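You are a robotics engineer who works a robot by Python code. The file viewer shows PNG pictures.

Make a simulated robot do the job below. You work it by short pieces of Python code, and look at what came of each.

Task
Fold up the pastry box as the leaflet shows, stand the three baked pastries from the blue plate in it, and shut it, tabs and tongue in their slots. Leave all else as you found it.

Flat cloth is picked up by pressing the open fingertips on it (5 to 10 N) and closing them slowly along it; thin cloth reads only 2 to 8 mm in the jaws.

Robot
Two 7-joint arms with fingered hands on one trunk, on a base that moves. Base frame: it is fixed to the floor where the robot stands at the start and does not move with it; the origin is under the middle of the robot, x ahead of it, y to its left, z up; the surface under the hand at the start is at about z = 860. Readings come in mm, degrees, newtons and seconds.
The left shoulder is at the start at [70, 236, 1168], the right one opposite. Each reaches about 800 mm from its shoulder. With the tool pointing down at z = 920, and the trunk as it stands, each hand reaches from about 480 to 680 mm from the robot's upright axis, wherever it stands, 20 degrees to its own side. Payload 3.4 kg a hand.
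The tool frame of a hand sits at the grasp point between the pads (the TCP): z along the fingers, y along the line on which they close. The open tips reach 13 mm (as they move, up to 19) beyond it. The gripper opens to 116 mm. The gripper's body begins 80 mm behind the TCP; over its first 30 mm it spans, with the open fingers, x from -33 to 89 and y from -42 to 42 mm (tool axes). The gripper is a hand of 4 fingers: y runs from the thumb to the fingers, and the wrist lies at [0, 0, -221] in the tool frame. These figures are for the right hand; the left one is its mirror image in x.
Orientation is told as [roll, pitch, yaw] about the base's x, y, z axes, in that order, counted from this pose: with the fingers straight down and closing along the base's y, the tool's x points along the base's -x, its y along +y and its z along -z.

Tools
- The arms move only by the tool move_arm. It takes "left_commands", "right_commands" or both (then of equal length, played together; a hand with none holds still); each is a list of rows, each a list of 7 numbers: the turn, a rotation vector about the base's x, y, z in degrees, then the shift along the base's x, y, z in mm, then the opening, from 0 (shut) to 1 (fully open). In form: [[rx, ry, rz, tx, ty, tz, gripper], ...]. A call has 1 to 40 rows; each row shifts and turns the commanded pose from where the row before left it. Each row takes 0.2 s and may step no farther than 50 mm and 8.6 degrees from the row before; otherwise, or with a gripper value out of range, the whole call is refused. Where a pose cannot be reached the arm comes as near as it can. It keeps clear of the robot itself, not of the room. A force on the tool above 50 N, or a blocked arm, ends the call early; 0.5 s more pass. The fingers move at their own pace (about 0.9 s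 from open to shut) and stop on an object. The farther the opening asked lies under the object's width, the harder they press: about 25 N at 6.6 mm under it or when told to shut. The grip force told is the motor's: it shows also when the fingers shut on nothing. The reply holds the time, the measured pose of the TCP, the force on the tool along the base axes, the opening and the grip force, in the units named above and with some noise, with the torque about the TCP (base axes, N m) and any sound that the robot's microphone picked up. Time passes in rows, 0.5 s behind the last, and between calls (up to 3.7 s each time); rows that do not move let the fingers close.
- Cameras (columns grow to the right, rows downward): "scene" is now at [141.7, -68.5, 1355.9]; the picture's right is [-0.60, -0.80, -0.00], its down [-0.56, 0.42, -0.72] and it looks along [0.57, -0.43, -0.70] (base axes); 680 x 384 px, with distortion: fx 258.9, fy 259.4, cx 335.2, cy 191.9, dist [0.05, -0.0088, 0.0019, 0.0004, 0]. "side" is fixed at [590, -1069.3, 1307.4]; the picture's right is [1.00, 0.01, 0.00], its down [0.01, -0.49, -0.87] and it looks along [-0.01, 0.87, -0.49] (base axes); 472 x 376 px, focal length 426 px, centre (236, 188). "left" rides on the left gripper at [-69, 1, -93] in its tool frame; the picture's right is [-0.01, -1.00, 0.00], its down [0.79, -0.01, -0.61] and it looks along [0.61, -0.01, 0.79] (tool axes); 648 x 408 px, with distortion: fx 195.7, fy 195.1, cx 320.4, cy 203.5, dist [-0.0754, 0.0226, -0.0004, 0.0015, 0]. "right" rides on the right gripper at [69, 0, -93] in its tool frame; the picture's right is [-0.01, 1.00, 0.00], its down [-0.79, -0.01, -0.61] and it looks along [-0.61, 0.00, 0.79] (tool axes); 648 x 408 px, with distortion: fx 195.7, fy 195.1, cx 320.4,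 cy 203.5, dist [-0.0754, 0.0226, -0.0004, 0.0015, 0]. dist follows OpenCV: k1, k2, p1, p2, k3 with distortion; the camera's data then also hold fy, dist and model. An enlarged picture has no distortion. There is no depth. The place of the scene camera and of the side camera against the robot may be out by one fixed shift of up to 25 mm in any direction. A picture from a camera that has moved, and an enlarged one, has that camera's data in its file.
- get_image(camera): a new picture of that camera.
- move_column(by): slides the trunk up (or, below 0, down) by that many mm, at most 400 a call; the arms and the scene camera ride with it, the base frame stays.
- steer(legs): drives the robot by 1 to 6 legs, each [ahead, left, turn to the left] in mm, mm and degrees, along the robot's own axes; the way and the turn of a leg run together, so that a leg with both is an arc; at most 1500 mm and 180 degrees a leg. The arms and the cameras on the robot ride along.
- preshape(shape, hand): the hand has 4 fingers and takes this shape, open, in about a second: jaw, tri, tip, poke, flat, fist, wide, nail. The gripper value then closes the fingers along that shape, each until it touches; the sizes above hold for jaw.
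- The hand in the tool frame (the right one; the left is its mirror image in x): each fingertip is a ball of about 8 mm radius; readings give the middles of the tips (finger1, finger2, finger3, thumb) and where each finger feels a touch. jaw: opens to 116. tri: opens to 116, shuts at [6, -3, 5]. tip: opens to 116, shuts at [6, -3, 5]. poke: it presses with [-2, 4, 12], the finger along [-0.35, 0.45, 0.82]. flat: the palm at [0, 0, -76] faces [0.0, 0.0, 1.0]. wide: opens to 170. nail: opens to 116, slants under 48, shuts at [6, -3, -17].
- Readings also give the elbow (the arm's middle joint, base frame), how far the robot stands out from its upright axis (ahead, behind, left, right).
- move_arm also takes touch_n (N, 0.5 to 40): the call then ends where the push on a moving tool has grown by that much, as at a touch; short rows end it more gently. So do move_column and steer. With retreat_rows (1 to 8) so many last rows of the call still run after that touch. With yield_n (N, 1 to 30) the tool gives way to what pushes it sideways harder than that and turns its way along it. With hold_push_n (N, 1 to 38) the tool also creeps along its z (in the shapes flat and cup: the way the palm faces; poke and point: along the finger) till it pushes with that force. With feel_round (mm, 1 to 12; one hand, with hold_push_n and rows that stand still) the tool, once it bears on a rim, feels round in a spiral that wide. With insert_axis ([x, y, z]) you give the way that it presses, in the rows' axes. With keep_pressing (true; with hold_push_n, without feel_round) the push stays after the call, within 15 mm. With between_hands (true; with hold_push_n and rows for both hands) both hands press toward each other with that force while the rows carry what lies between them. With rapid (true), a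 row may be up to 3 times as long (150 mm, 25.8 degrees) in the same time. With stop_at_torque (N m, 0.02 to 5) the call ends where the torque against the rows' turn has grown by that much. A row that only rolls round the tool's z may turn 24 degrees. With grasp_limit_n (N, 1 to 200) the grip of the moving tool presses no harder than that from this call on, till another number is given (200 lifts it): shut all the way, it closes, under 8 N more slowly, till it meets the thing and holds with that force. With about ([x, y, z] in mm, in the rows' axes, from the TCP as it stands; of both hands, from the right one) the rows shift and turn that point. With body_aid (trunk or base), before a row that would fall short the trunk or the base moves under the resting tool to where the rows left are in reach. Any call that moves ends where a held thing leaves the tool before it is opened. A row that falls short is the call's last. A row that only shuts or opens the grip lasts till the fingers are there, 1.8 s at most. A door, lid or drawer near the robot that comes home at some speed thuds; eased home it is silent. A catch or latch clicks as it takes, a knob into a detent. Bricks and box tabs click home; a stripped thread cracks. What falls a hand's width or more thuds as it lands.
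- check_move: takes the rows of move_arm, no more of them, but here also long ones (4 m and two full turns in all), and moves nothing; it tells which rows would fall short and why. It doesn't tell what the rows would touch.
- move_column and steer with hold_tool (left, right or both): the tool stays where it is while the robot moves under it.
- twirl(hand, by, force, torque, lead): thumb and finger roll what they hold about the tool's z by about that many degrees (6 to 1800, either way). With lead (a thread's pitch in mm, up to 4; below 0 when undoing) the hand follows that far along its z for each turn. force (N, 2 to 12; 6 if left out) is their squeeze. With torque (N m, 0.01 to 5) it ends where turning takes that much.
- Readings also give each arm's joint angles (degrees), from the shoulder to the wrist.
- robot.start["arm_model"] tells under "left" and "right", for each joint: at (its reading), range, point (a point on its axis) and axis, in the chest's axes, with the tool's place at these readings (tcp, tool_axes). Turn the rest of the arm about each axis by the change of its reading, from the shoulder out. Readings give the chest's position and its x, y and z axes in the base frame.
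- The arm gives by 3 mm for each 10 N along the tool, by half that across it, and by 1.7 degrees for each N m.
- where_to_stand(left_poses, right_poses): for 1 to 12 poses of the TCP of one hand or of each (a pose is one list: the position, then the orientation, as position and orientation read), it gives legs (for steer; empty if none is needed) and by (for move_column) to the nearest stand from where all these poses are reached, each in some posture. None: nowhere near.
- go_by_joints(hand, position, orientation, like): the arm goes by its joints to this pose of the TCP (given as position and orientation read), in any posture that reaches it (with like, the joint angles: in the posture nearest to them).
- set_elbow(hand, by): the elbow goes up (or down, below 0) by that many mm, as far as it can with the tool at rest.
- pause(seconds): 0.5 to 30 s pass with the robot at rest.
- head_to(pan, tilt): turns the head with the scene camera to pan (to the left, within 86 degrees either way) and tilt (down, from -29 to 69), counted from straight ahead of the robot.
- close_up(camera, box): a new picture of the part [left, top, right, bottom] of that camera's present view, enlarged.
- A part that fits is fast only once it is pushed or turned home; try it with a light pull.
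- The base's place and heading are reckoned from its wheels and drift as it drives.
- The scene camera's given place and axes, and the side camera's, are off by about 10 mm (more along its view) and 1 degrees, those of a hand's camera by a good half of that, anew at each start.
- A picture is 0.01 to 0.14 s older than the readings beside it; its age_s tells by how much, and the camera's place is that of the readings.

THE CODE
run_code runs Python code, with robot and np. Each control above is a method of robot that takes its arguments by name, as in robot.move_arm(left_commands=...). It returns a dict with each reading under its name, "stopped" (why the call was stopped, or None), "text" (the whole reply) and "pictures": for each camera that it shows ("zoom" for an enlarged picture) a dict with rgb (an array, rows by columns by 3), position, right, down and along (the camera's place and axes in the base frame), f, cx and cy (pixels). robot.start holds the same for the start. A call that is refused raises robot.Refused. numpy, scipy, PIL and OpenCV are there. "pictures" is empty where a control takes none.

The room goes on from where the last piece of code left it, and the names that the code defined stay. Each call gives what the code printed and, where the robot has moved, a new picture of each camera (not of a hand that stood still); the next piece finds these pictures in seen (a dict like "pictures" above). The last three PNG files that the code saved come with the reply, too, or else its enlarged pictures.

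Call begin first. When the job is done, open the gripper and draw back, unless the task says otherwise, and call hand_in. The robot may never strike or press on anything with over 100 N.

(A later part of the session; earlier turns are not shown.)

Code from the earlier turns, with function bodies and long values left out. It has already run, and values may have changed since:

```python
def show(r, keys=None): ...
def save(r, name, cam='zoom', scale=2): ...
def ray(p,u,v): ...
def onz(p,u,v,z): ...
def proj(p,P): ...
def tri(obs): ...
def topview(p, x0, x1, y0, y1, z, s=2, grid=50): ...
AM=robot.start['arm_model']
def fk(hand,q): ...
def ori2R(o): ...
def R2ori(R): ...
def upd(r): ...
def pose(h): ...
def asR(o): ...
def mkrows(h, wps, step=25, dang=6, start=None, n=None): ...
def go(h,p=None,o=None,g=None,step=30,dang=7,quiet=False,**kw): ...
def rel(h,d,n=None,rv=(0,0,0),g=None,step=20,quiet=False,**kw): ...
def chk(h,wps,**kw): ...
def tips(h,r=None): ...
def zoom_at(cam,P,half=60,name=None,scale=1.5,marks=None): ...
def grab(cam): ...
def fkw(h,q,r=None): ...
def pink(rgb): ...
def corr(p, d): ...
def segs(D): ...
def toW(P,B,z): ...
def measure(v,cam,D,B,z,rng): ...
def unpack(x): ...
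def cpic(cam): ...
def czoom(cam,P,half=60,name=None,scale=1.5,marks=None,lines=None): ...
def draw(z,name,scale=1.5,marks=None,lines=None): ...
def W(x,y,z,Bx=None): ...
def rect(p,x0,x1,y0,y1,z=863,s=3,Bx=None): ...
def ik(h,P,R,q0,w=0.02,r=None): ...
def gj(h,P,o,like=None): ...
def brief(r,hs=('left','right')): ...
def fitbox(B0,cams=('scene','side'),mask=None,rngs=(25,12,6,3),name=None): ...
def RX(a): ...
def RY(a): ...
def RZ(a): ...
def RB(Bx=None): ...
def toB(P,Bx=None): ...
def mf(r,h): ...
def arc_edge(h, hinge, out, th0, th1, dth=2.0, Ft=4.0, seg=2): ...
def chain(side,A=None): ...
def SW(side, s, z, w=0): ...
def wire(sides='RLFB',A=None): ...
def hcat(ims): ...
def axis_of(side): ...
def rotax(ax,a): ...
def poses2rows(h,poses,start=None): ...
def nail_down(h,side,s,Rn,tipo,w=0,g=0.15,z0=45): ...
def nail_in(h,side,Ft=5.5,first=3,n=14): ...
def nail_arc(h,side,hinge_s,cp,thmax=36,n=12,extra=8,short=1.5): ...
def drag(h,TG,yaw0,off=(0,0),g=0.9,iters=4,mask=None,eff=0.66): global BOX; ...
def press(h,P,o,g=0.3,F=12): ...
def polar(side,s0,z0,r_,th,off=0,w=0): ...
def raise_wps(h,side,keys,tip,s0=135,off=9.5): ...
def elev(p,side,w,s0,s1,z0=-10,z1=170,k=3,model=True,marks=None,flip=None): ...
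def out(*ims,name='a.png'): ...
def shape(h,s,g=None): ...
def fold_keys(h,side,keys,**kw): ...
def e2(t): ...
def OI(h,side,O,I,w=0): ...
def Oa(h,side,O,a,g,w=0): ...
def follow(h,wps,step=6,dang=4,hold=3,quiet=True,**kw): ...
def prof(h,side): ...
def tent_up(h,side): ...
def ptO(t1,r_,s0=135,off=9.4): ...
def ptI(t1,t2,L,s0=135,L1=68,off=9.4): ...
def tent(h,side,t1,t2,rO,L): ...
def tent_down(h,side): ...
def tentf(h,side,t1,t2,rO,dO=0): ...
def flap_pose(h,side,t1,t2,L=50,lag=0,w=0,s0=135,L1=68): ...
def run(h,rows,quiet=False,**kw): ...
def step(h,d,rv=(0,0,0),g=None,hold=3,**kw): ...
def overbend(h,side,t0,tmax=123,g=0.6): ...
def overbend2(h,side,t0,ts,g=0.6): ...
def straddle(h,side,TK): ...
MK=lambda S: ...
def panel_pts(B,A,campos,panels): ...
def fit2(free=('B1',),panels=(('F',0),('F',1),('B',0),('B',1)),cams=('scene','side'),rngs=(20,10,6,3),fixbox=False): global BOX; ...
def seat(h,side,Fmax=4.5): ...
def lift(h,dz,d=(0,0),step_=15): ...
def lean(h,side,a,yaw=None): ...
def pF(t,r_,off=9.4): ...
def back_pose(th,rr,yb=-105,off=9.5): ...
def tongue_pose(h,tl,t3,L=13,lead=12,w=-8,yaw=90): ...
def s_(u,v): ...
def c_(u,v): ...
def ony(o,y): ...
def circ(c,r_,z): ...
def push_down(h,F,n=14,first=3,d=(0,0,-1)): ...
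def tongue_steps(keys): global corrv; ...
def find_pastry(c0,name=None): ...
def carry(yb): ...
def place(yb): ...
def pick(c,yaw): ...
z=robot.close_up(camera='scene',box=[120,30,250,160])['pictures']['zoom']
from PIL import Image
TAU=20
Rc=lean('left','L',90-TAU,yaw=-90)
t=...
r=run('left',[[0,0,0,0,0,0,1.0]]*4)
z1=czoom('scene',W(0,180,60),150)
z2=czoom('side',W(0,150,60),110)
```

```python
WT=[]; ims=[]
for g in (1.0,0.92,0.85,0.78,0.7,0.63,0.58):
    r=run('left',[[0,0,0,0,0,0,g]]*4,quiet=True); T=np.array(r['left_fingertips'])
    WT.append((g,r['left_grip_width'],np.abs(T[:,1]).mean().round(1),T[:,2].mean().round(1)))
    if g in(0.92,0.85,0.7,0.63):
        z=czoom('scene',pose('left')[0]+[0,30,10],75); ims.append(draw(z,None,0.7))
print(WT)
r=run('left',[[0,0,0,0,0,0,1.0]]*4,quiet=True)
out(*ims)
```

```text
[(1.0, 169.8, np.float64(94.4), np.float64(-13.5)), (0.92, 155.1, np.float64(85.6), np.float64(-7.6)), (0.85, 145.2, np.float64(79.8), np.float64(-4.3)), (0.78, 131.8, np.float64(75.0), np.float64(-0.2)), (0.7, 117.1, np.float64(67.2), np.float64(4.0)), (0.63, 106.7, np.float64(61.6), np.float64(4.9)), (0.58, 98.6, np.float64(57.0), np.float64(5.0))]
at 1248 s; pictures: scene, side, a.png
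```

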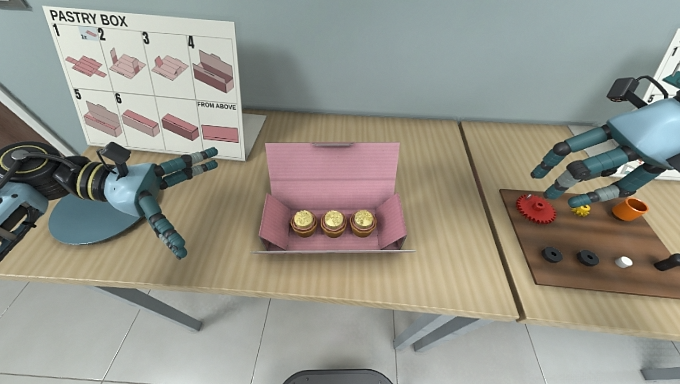

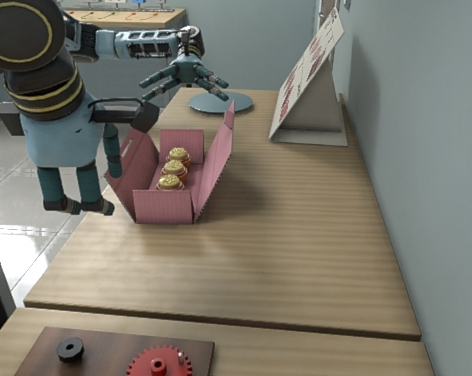

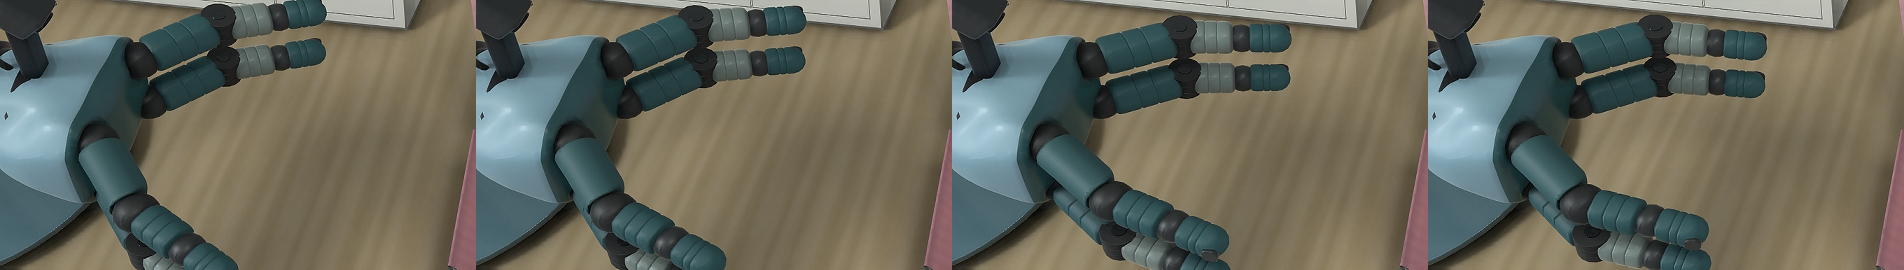

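```python
r=follow('left',[(W(1,175,70),Rc,1.0),(W(1,150,42),Rc,1.0)],step=8,quiet=False,touch_n=3)
print(toB(tips('left')).round(1))
z1=czoom('scene',W(0,170,50),130); z2=czoom('side',W(0,150,40),80); z3=czoom('left',W(0,135,30),230)
out(draw(z1,None,0.9),draw(z2,None,0.9),draw(z3,None,0.9,lines=wire('FB')))
```

```text
L p [461.0, -163.8, 901.1] o [0.3, -69.9, -90.2] F [0.3, 0.5, 0.4] w 170.4 gf 0.1 q [6, 40, -9, 96, -71, 81, -173]
   left_mean force: [-0.07, -0.1, -0.08]
   right_mean force: [0.24, -0.2, -0.02]
[[ 93.5 156.2  63.9]
 [ 93.9 169.2  27.8]
 [-93.8 169.6  27.5]
 [-94.9 156.8  63.8]]
at 1253 s; pictures: scene, left, side, a.png
```

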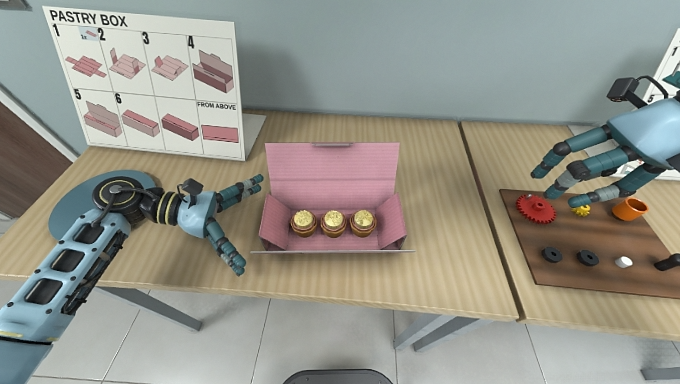

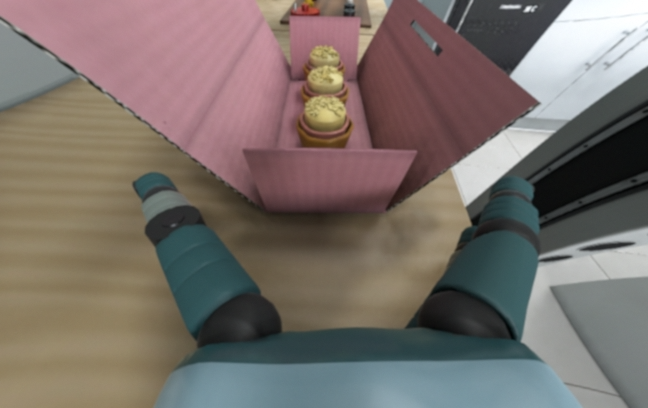

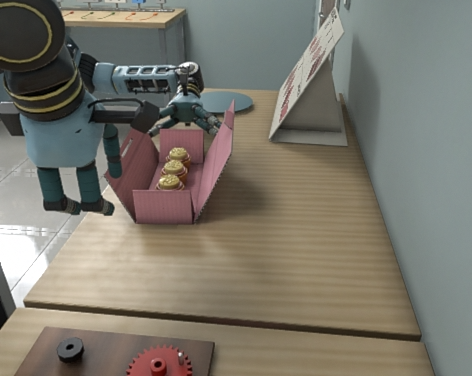

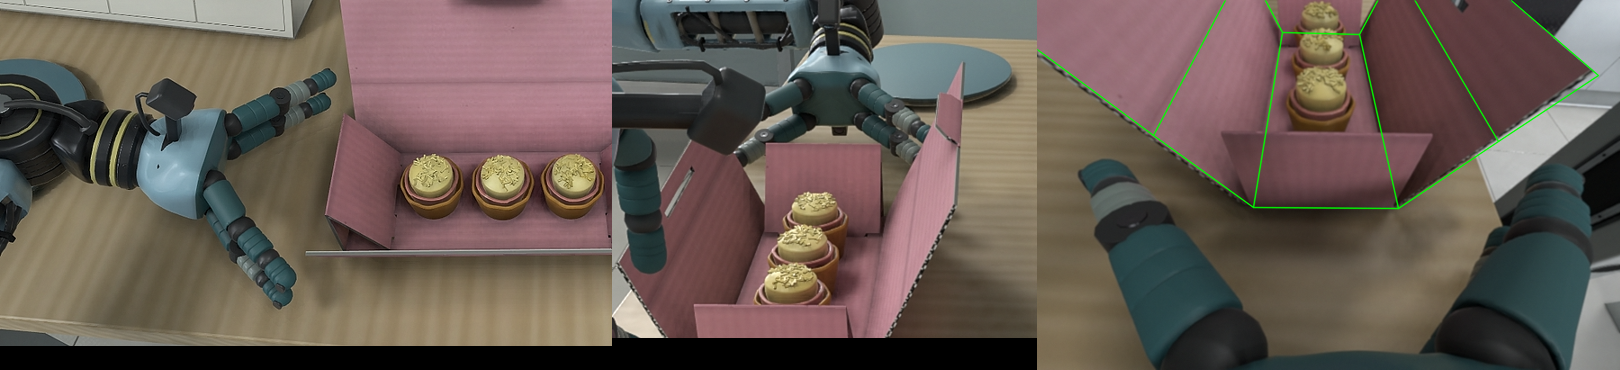

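```python
r=follow('left',[(W(2,150,33),Rc,1.0)],step=3,quiet=False,touch_n=3)
if not r['stopped']:
    r=follow('left',[(W(2,127,33),Rc,1.0)],step=4,quiet=False)
    print(toB(tips('left')).round(1))
    r=run('left',[[0,0,0,0,0,0,g] for g in (0.97,0.94,0.91,0.88,0.85,0.85,0.85,0.85)],grasp_limit_n=14)
    print(toB(tips('left')).round(1))
z1=czoom('scene',W(0,60,50),150); z2=czoom('side',W(0,0,50),110); z3=czoom('left',W(0,135,30),260)
out(draw(z1,None,0.9,lines=wire('FB')),draw(z2,None,0.9),draw(z3,None,0.9,lines=wire('FB')))
```

```text
L p [464.5, -164.4, 893.2] o [-1.4, -70.0, -88.7] F [0.0, 0.1, 0.2] w 170.4 gf 0.0 q [6, 34, -6, 94, -76, 86, -172]
   left_mean force: [-0.28, -0.02, -0.19]
   right_mean force: [-0.44, -0.24, 0.12]
L p [463.6, -187.6, 893.9] o [-0.1, -70.0, -89.9] F [-0.1, -0.3, 0.2] w 170.4 gf 0.0 q [6, 32, -8, 96, -78, 83, -171]
   left_mean force: [-0.1, 0.01, 0.13]
   right_mean force: [0.21, 0.07, 0.06]
[[ 96.1 132.3  56.4]
 [ 96.5 145.2  20.4]
 [-91.2 145.9  20.5]
 [-92.3 133.2  56.8]]
L p [463.5, -187.1, 892.8] o [-0.1, -70.1, -90.0] F [1.0, 1.5, 0.1] w 141.1 gf 6.3 q [6, 32, -8, 96, -78, 83, -171]
   left_mean force: [-0.01, 0.9, 0.15]
   left_touch: [[-20.7, 69.2, -10.5], -, -, [-21.0, -69.7, -10.9]]
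   right_mean force: [-0.01, 0.12, 0.14]
[[ 80.8 124.1  52.3]
 [ 77.7 135.1  15.4]
 [-72.9 135.3  15.3]
 [-78.3 124.7  52. ]]
at 1259 s; pictures: scene, left, side, a.png
```

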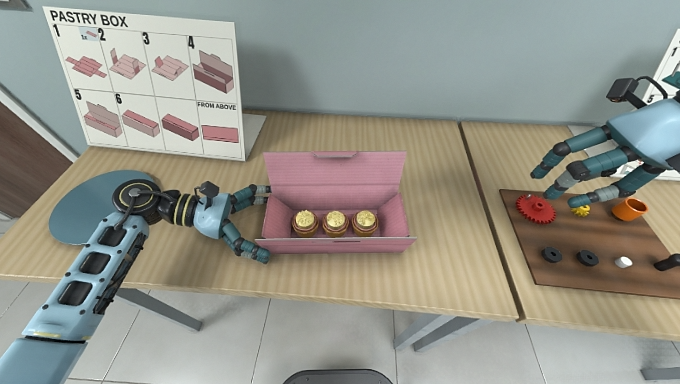

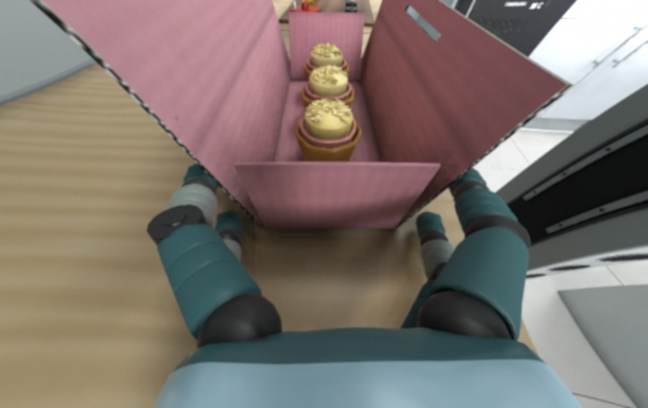

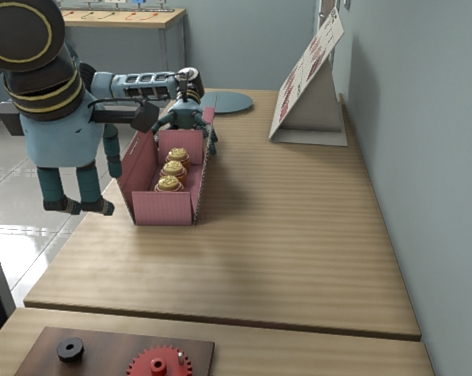

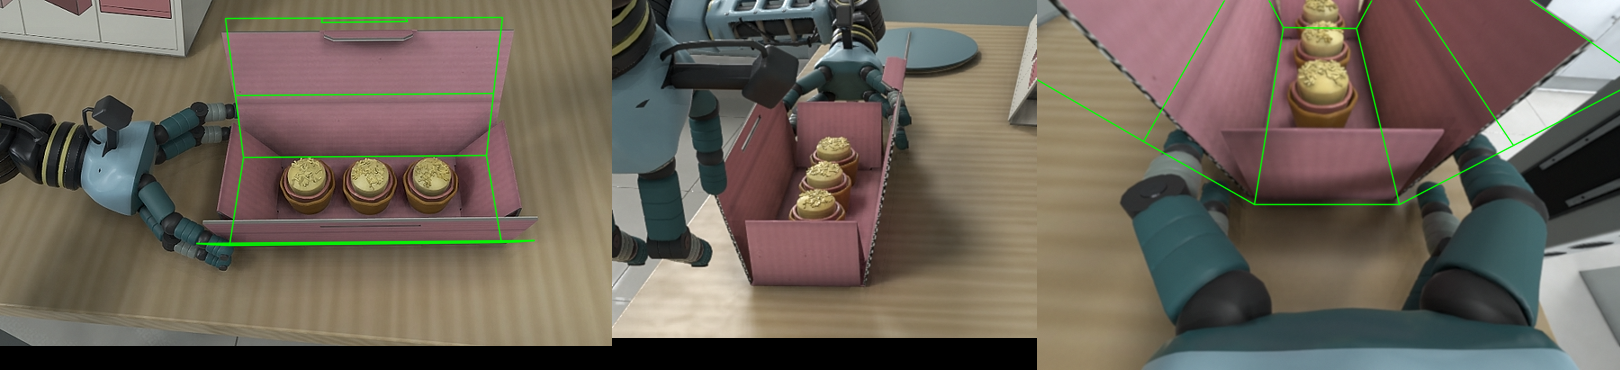

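```python
zt=Rc[:,2]
rows=[]
for g,dz in ((0.82,1.3),(0.79,1.3),(0.76,1.3),(0.73,1.0),(0.70,0.6),(0.70,0),(0.70,0),(0.70,0)):
    d=-zt*dz; rows.append([0,0,0,float(d[0]),float(d[1]),float(d[2]),g])
r=run('left',rows)
print(toB(tips('left')).round(1))
z1=czoom('scene',W(0,60,50),150); z2=czoom('side',W(0,0,50),110); z3=czoom('left',W(0,135,30),260)
out(draw(z1,None,0.9,lines=wire('')),draw(z2,None,0.9),draw(z3,None,0.9,lines=wire('')))
```

```text
STOP: stopped in row 8 (left hand): the held thing left the tool; the commanded pose is now the measured one
L p [465.4, -183.4, 896.2] o [1.1, -69.9, -91.2] F [0.1, 0.3, -0.7] w 118.0 gf 0.1 q [5, 33, -7, 96, -78, 84, -171]
   left_mean force: [0.18, -0.3, -0.99]
   right_mean force: [0.5, 0.12, -0.11]
[[ 71.4 121.   53.3]
 [ 70.8 133.8  18.1]
 [-63.5 133.9  16. ]
 [-64.4 120.9  52.8]]
at 1262 s; pictures: scene, left, side, a.png
```

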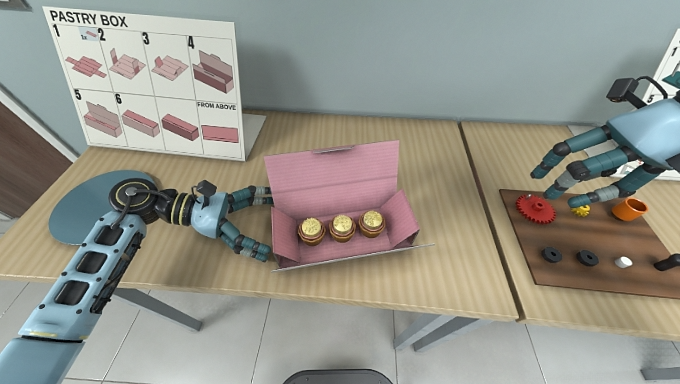

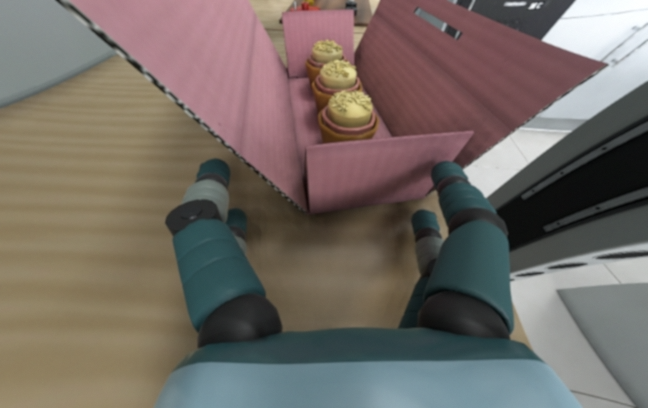

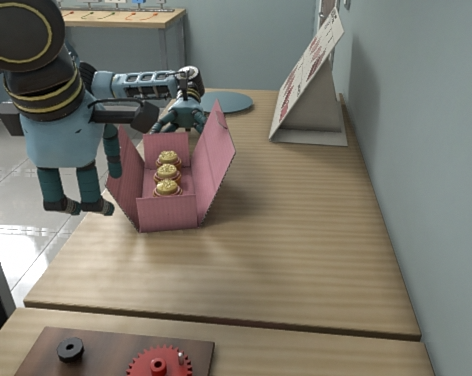

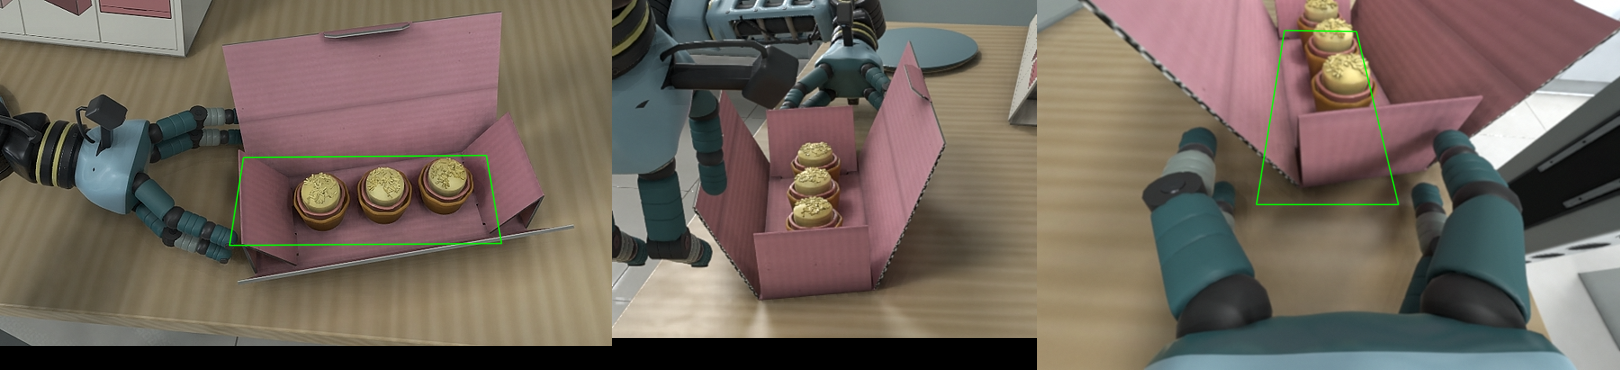

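```python
BOX=np.array([453.,-334.,8.5])
Vs=fit2(free=('B1','F1'),rngs=(25,15,10,6,3),cams=('scene','side','left'))
z1=czoom('scene',W(0,0,30),100); z4=czoom('scene',W(0,-100,10),35); z5=czoom('scene',W(0,100,10),35)
out(draw(z1,None,1.0,lines=wire('FB')),draw(z5,None,0.9),draw(z4,None,0.9))
print(toB(tips('left')).round(1))
```

```text
box [ 451.7 -334.5    9.4] {'B1': 64.9, 'F1': 66.5} n 140 med 0.4
[[103.3 125.7  53.3]
 [104.8 138.5  18.1]
 [-27.7 160.4  16. ]
 [-30.7 147.8  52.8]]
at 1262 s; pictures: a.png
```

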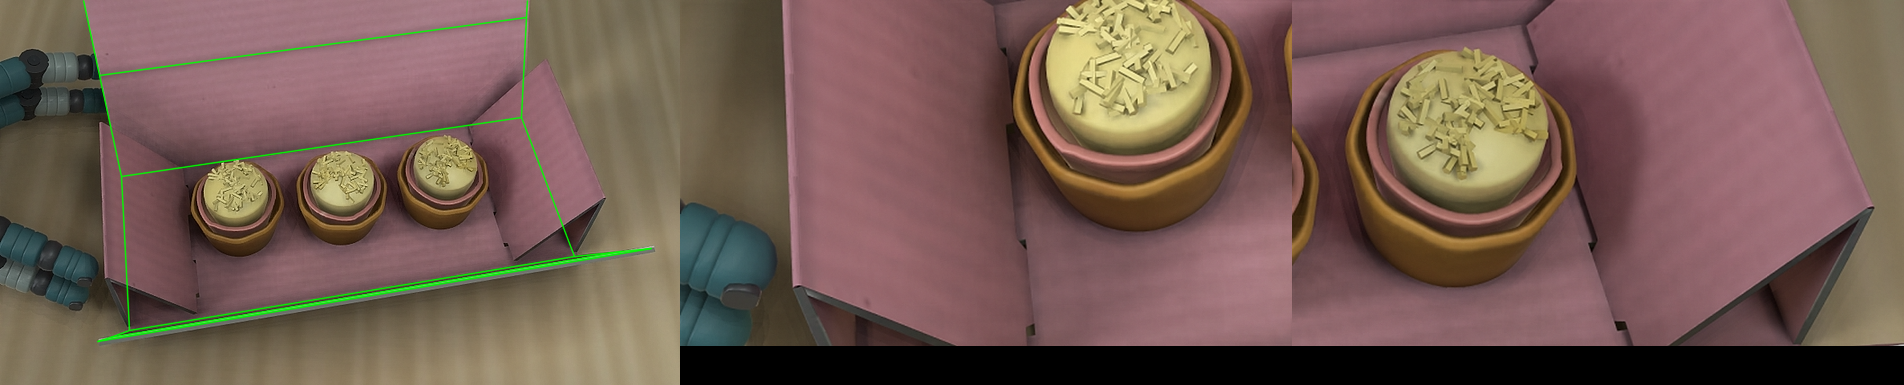

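```python
r=rel('left',[-4,32,6],n=6)
r=run('left',[[0,0,0,0,0,0,0.615]]*5,quiet=True)
p=cpic('left'); P,R=pose('left')
T=tips('left')
# grid of candidate knuckle places in the tool frame, drawn on the top side of the upper fingers
z=czoom('left',P+R@np.array([-19,0,-25]),230)
marks=[P+R@np.array([-29,s*y,zz]) for s in(1,-1) for y in(50,60,70) for zz in(-50,-40,-30)]
out(draw(z,None,2.0,marks=np.vstack([marks,T])))
print(r['left_fingertips'])
```

```text
L p [460.2, -151.1, 901.5] o [1.2, -70.0, -91.4] F [0.1, -0.3, -0.4] w 117.0 gf 0.1 q [4, 35, -3, 95, -75, 87, -173]
[[-20.1, 60.2, 5.0], [19.4, 60.2, 5.2], [19.1, -60.3, 5.2], [-19.0, -59.9, 5.5]]
at 1265 s; pictures: scene, left, side, a.png
```

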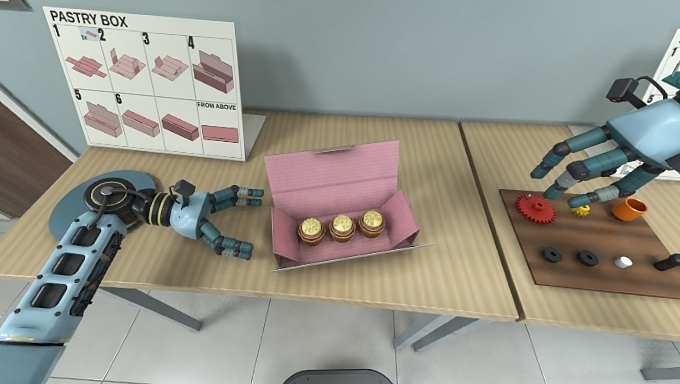

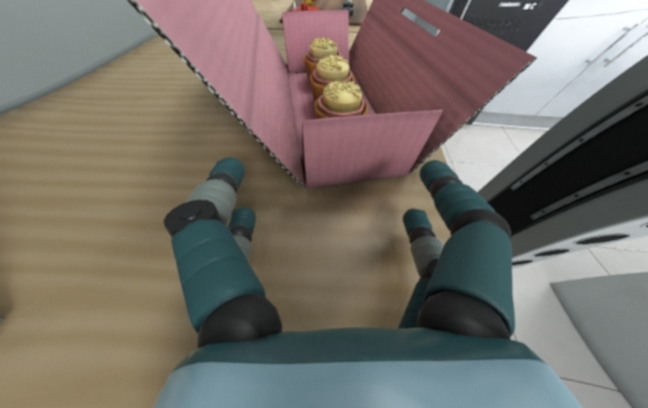

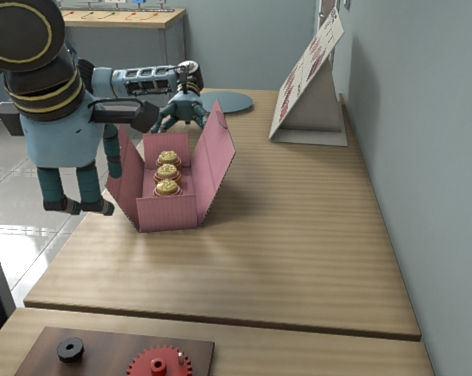

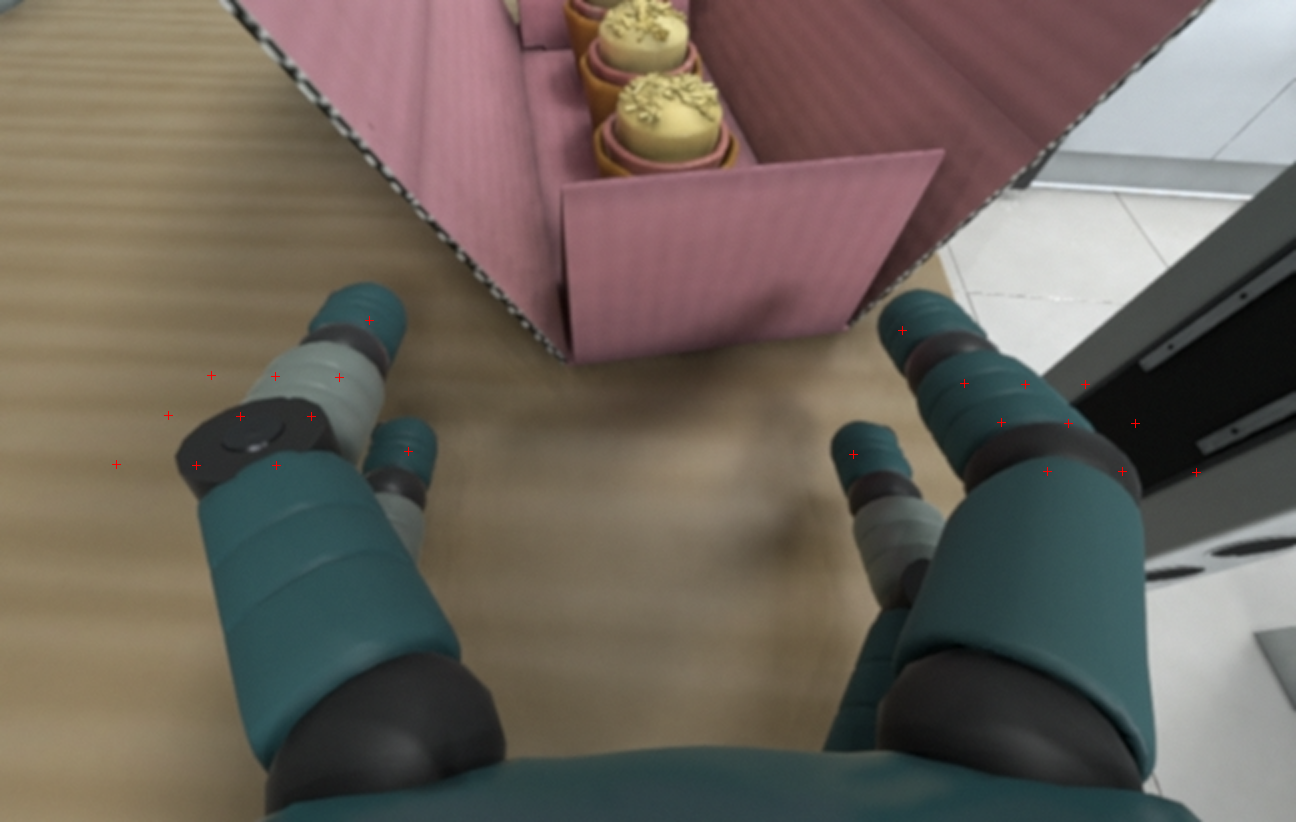

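```python
Rc=lean('left','L',70,yaw=-90)
Rs=lean('right','R',8,yaw=90)
gs=0.4
def stop_pose(y,z): 
    # inner pair of tips (towards the box) at box y, height z
    v=Rs@np.array([19,0,4.5]); v2=Rs@np.array([-19,0,4.5])
    v=v if toB(W(0,0,0)+v)[0,1]>toB(W(0,0,0)+v2)[0,1] else v2
    return W(0,y,z)-v
t=chk('right',[(stop_pose(-230,170),Rs,gs),(stop_pose(-160,100),Rs,gs),(stop_pose(-147,16),Rs,gs)]); print(t)
t=chk('left',[(W(2,175,45),Rc,1.0),(W(2,127,33),Rc,1.0),(W(2,112,33),Rc,1.0)]); print(t)
r=follow('right',[(stop_pose(-230,170),Rs,gs),(stop_pose(-165,100),Rs,gs),(stop_pose(-158,30),Rs,gs)],step=15,dang=7,quiet=False)
print(toB(tips('right')).round(1))
r=follow('left',[(pose('left')[0]+[0,10,0],None,0.615),(W(2,185,45),Rc,1.0),(W(2,155,38),Rc,1.0)],step=6,quiet=False)
print(toB(tips('left')).round(1))
z1=czoom('scene',W(0,0,50),170); z2=czoom('side',W(0,-100,50),110); z3=czoom('left',W(0,135,30),260)
out(draw(z1,None,0.9,lines=wire('FB')),draw(z2,None,0.9),draw(z3,None,0.9,lines=wire('FB')))
```

```text
every row is in reach
every row is in reach
right fingertips at the last pose, as now bent (base frame): [[455.0, -521.0, 871.0], [450.0, -484.0, 876.0], [499.0, -475.0, 876.0], [505.0, -513.0, 871.0]]
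every row is in reach
every row is in reach
left fingertips at the last pose, as now bent (base frame): [[496.0, -225.0, 909.0], [494.0, -212.0, 873.0], [376.0, -232.0, 873.0], [378.0, -244.0, 909.0]]
R p [480.3, -506.5, 892.4] o [0.0, -8.0, 99.3] F [-0.7, -0.4, 0.0] w 44.4 gf 0.0 q [67, 54, -78, 109, -99, 83, 44]
   left_mean force: [-0.21, -0.4, -0.08]
   right_mean force: [0.44, 0.0, -0.53]
[[ -31.1 -192.7   25. ]
 [ -31.  -154.8   30. ]
 [  30.6 -154.2   30.2]
 [  30.4 -192.6   24.9]]
L p [426.7, -180.5, 899.2] o [0.2, -69.9, -80.8] F [-0.3, 0.5, 0.3] w 169.5 gf 0.0 q [-11, 28, 5, 112, -84, 80, -165]
   left_mean force: [-0.39, 0.0, 0.18]
   right_mean force: [0.19, 0.09, -0.05]
[[ 94.5 161.1  61.3]
 [ 94.1 176.4  25.8]
 [-92.5 175.1  25.3]
 [-93.2 162.7  61.4]]
at 1274 s; pictures: scene, right, left, side, a.png
```

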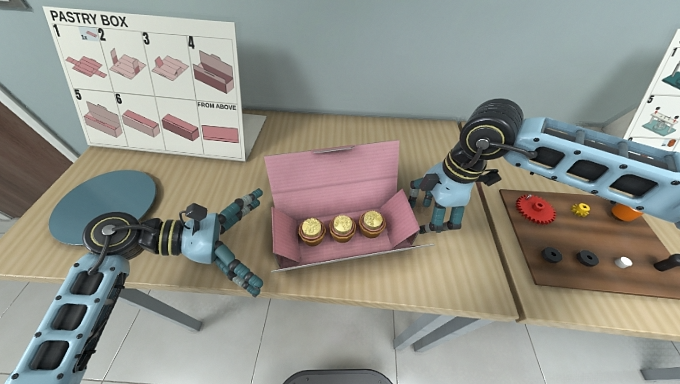

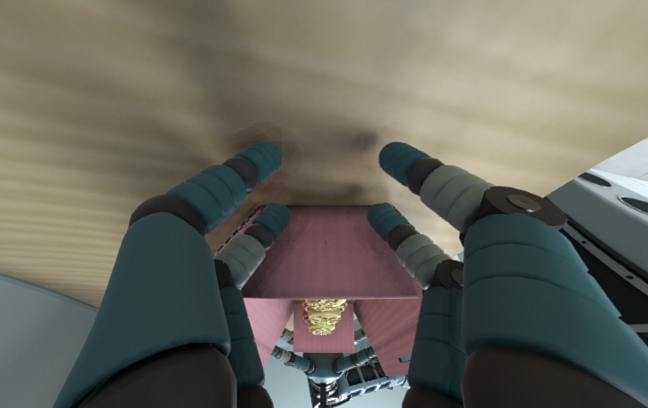

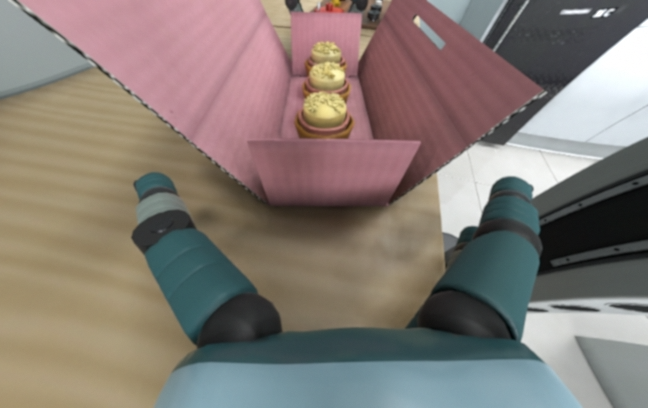

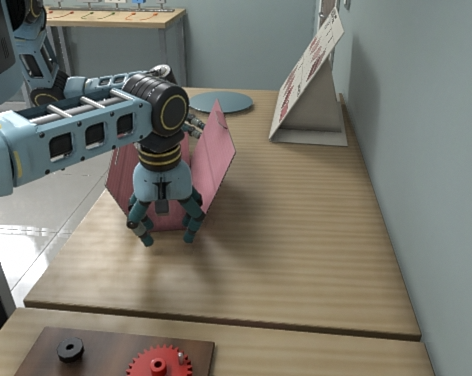

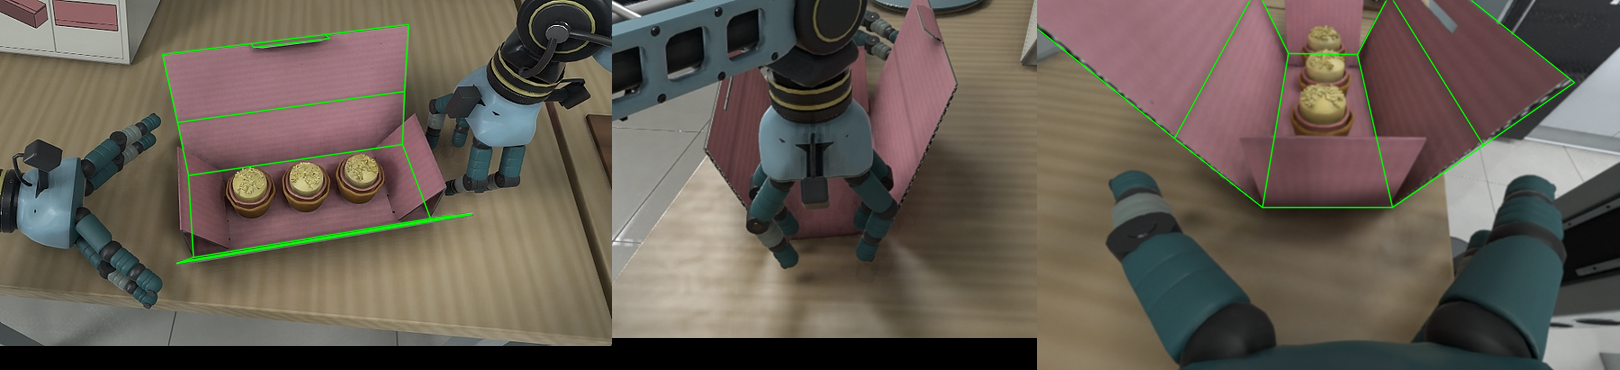

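```python
r=follow('right',[(stop_pose(-150,17),Rs,gs)],step=4,quiet=True)
r=follow('right',[(stop_pose(-145.5,16),Rs,gs)],step=2,quiet=False)
print(toB(tips('right')).round(1))
r=follow('left',[(W(1.5,152,33),Rc,1.0),(W(1.5,127,33),Rc,1.0)],step=4,quiet=False)
print(toB(tips('left')).round(1))
def adv(gs_,ds,hold=3,**kw):
    e=RB()@np.array([0,-1.,0]); rows=[[0,0,0,float(e[0]*d),float(e[1]*d),0,g] for g,d in zip(gs_,ds)]
    r=run('left',rows+[[0,0,0,0,0,0,gs_[-1]]]*hold,**kw); print(toB(tips('left')).round(1).tolist()); return r
r=adv([0.98,0.96,0.94,0.92,0.90,0.88,0.86],[0,0,0,0.5,0.5,1,1])
z1=czoom('scene',W(0,0,50),150); z2=czoom('right',W(0,-135,30),200); z3=czoom('left',W(0,135,30),260)
out(draw(z1,None,0.9,lines=wire('')),draw(z2,None,0.9),draw(z3,None,0.9,lines=wire('')))
```

```text
R p [479.4, -497.5, 876.9] o [0.1, -8.0, 99.3] F [0.8, 0.5, -0.1] w 45.5 gf 0.1 q [68, 52, -81, 108, -99, 81, 45]
   left_mean force: [-0.13, -0.11, -0.07]
   right_mean force: [-0.1, -0.13, 0.64]
   right_touch: [[22.7, 33.7, 13.8], -, -, -]
[[ -30.5 -183.6    9.5]
 [ -30.5 -145.8   14.5]
 [  31.1 -145.2   14.6]
 [  31.7 -183.8   10.3]]
L p [434.9, -209.5, 892.9] o [0.2, -69.9, -80.9] F [-0.1, 0.5, -0.3] w 169.5 gf 0.0 q [-9, 25, 1, 111, -88, 78, -164]
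   left_mean force: [-0.19, -0.28, -0.15]
   right_mean force: [-0.12, 0.04, 0.25]
   right_touch: [[22.5, 33.7, 14.4], -, -, -]
[[ 97.9 131.   55. ]
 [ 97.5 146.2  19.5]
 [-89.1 145.3  19. ]
 [-89.8 132.9  55.1]]
L p [435.2, -212.5, 892.2] o [0.2, -70.0, -80.9] F [-0.9, 3.4, 2.2] w 141.2 gf 4.9 q [-9, 25, 0, 112, -88, 77, -164]
   left_mean force: [-0.26, 2.46, 0.41]
   left_touch: [[-20.9, 67.1, -14.0], -, -, [-20.8, -68.8, -13.6]]
   right_mean force: [0.39, -2.25, -1.1]
   right_touch: [-, [-24.7, 30.1, 4.2], [-25.0, -30.7, 5.0], -]
[[81.8, 119.1, 51.0], [78.1, 130.5, 14.3], [-69.6, 130.2, 14.3], [-75.9, 120.4, 51.5]]
at 1283 s; pictures: scene, right, left, side, a.png
```

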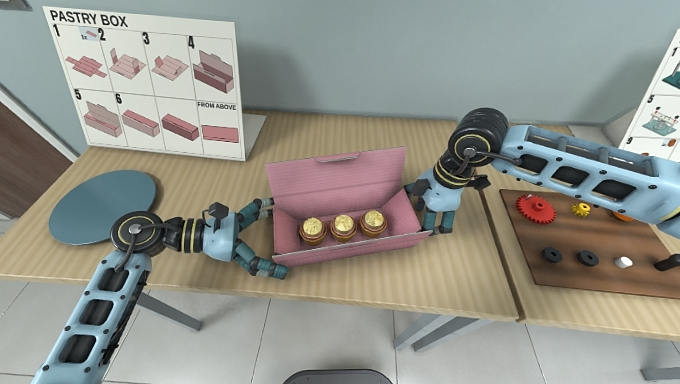

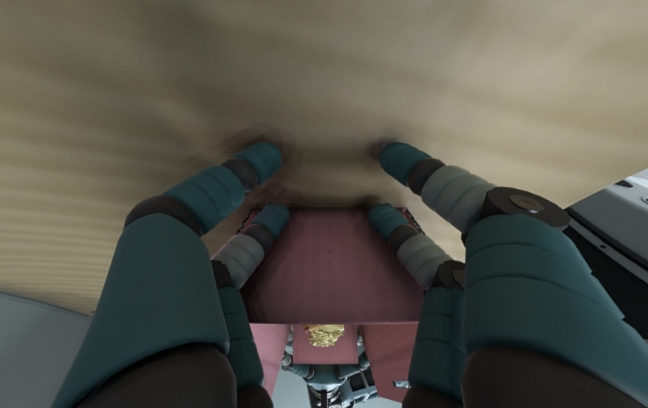

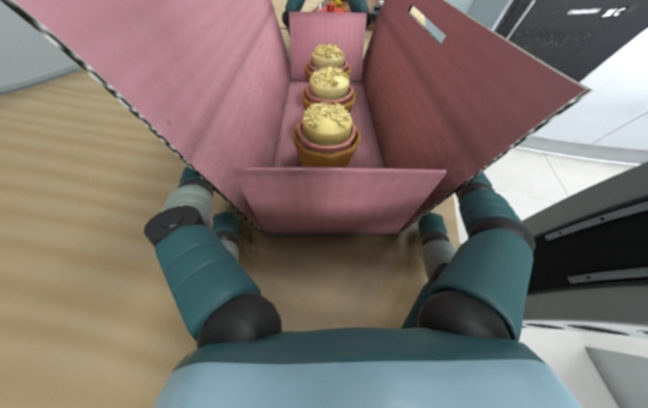

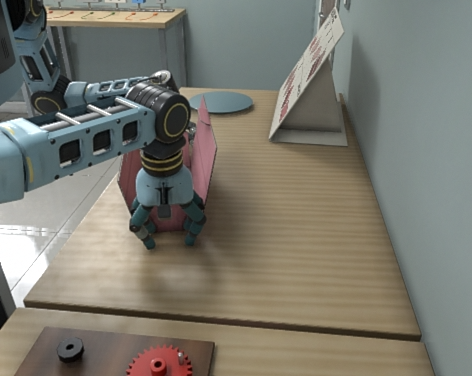

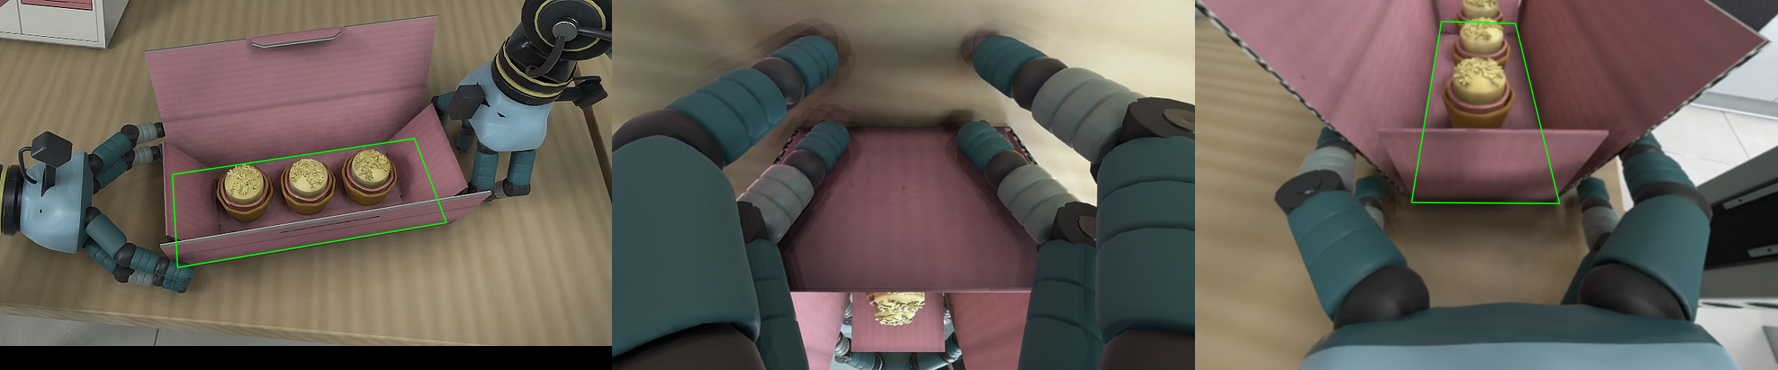

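```python
r=rel('left',RB()@np.array([-2.5,0,1.0]),n=3,quiet=True)
r=adv([0.845,0.83,0.815,0.80,0.785,0.77],[1,1,1,1,1,1])
if not r['stopped'] and abs(mf(r,'left')[1])<7:
    r=adv([0.755,0.74,0.725,0.71,0.70],[1.5,1.5,1.5,1.5,1.5])
z1=czoom('scene',W(0,0,50),150); z2=czoom('right',W(0,-135,30),200); z3=czoom('left',W(0,135,30),260)
out(draw(z1,None,0.9,lines=wire('')),draw(z2,None,0.9),draw(z3,None,0.9,lines=wire('')))
```

```text
L p [433.3, -219.0, 892.5] o [-0.2, -70.1, -80.6] F [-0.7, 2.5, -0.1] w 131.6 gf 0.0 q [-9, 24, 0, 112, -89, 77, -163]
   left_mean force: [-0.24, 2.31, -0.75]
   left_touch: [[-21.5, 62.2, -20.4], -, -, [-20.3, -61.7, -20.6]]
   right_mean force: [0.35, -3.2, 0.39]
   right_touch: [-, [-24.7, 31.7, 5.6], [-24.8, -32.3, 5.9], -]
[[76.8, 112.4, 50.8], [70.2, 120.9, 13.7], [-68.0, 120.5, 14.1], [-75.4, 112.2, 50.2]]
L p [434.0, -225.1, 894.0] o [0.0, -69.9, -80.9] F [-0.5, 5.8, 0.0] w 119.4 gf 10.9 q [-9, 24, -1, 112, -90, 76, -163]
   left_mean force: [0.02, 4.88, 0.65]
   left_touch: [[-19.2, 50.7, -26.9], [18.3, 52.7, -12.5], [18.5, -53.0, -13.4], [-19.2, -52.7, -26.9]]
   right_mean force: [0.77, -4.67, 0.63]
   right_touch: [-, [-25.1, 31.0, 5.3], [-24.4, -31.0, 5.9], -]
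[[66.5, 99.8, 49.9], [63.2, 111.1, 14.1], [-63.8, 112.5, 14.6], [-68.6, 102.5, 50.0]]
at 1289 s; pictures: scene, left, side, a.png
```

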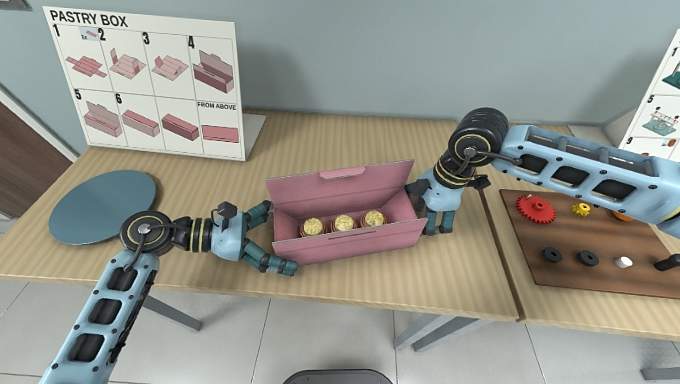

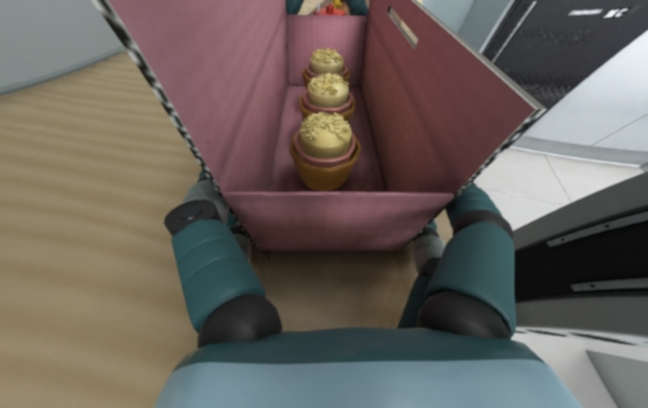

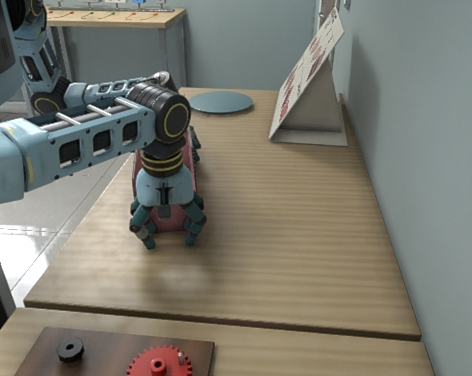

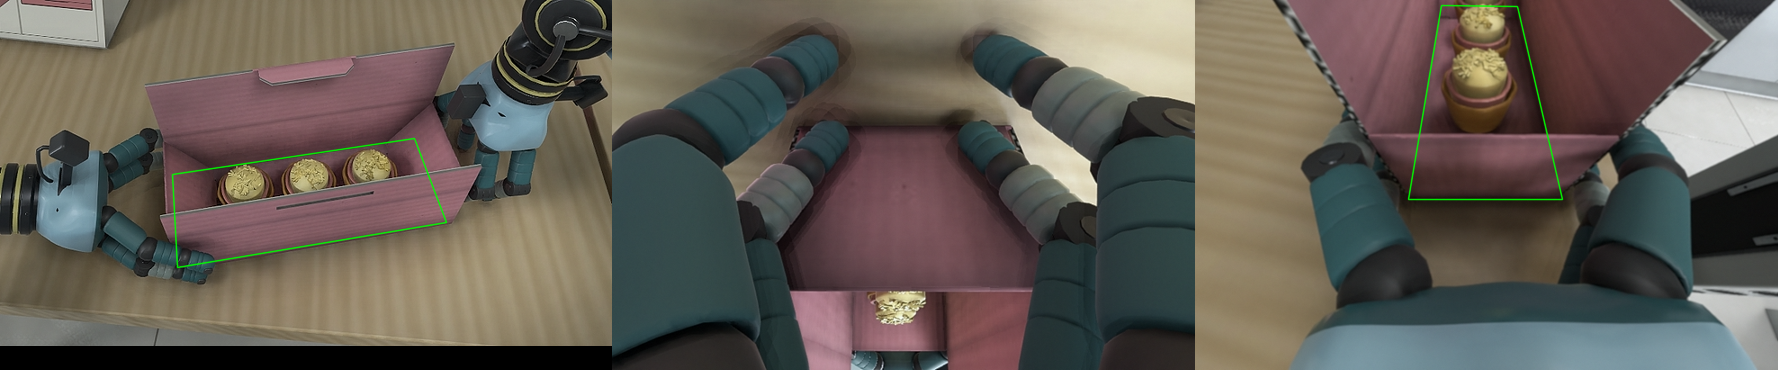

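```python
r=rel('right',RB()@np.array([0,-1.5,0]),n=2,quiet=True)
r=run('left',[[0,0,0,0,0,0,g] for g in (0.68,0.66,0.64,0.62,0.62,0.62,0.62)],grasp_limit_n=14)
r=rel('right',RB()@np.array([0,-4,0.5]),n=4,quiet=True)
r=run('left',[[0,0,0,0,0,0,0.62]]*6)
r=upd(robot.pause(seconds=5)); print(r.get('left_touch'), r.get('right_touch'), r['left_grip_width'], r['left_gripper_force'], mf(r,'left'))
z1=czoom('scene',W(0,0,50),150); z2=czoom('right',W(0,-135,30),200); z3=czoom('left',W(0,135,30),260)
out(draw(z1,None,0.9,lines=wire('')),draw(z2,None,0.9),draw(z3,None,0.9,lines=wire('')))
```

```text
L p [434.9, -227.3, 894.3] o [-0.2, -70.0, -80.7] F [0.1, 3.4, -0.3] w 110.7 gf 13.6 q [-9, 24, -2, 112, -90, 76, -162]
   left_mean force: [0.05, 3.17, 0.51]
   left_touch: [[-18.7, 50.3, -28.1], [17.7, 50.5, -14.0], [17.8, -53.7, -13.3], [-18.8, -52.8, -27.1]]
   right_mean force: [0.35, -2.42, 0.36]
   right_touch: [-, [-24.9, 30.9, 5.7], [-26.3, -31.5, 5.9], -]
L p [434.7, -227.6, 894.3] o [-0.2, -70.0, -80.6] F [0.4, 1.8, 1.1] w 110.8 gf 14.3 q [-9, 24, -2, 112, -90, 76, -162]
   left_mean force: [-0.16, 1.25, 1.36]
   left_touch: [[-18.2, 49.9, -27.9], [18.3, 51.1, -14.0], [17.6, -53.8, -13.9], [-18.8, -53.0, -26.3]]
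   right_mean force: [-0.21, -0.04, -0.09]
[[-19.0, 49.5, -27.8], [17.6, 51.2, -13.6], [18.0, -54.8, -12.9], [-18.9, -53.1, -26.8]] None 109.9 13.8 [-0.15  1.01  1.45]
at 1299 s; pictures: scene, right, left, side, a.png
```

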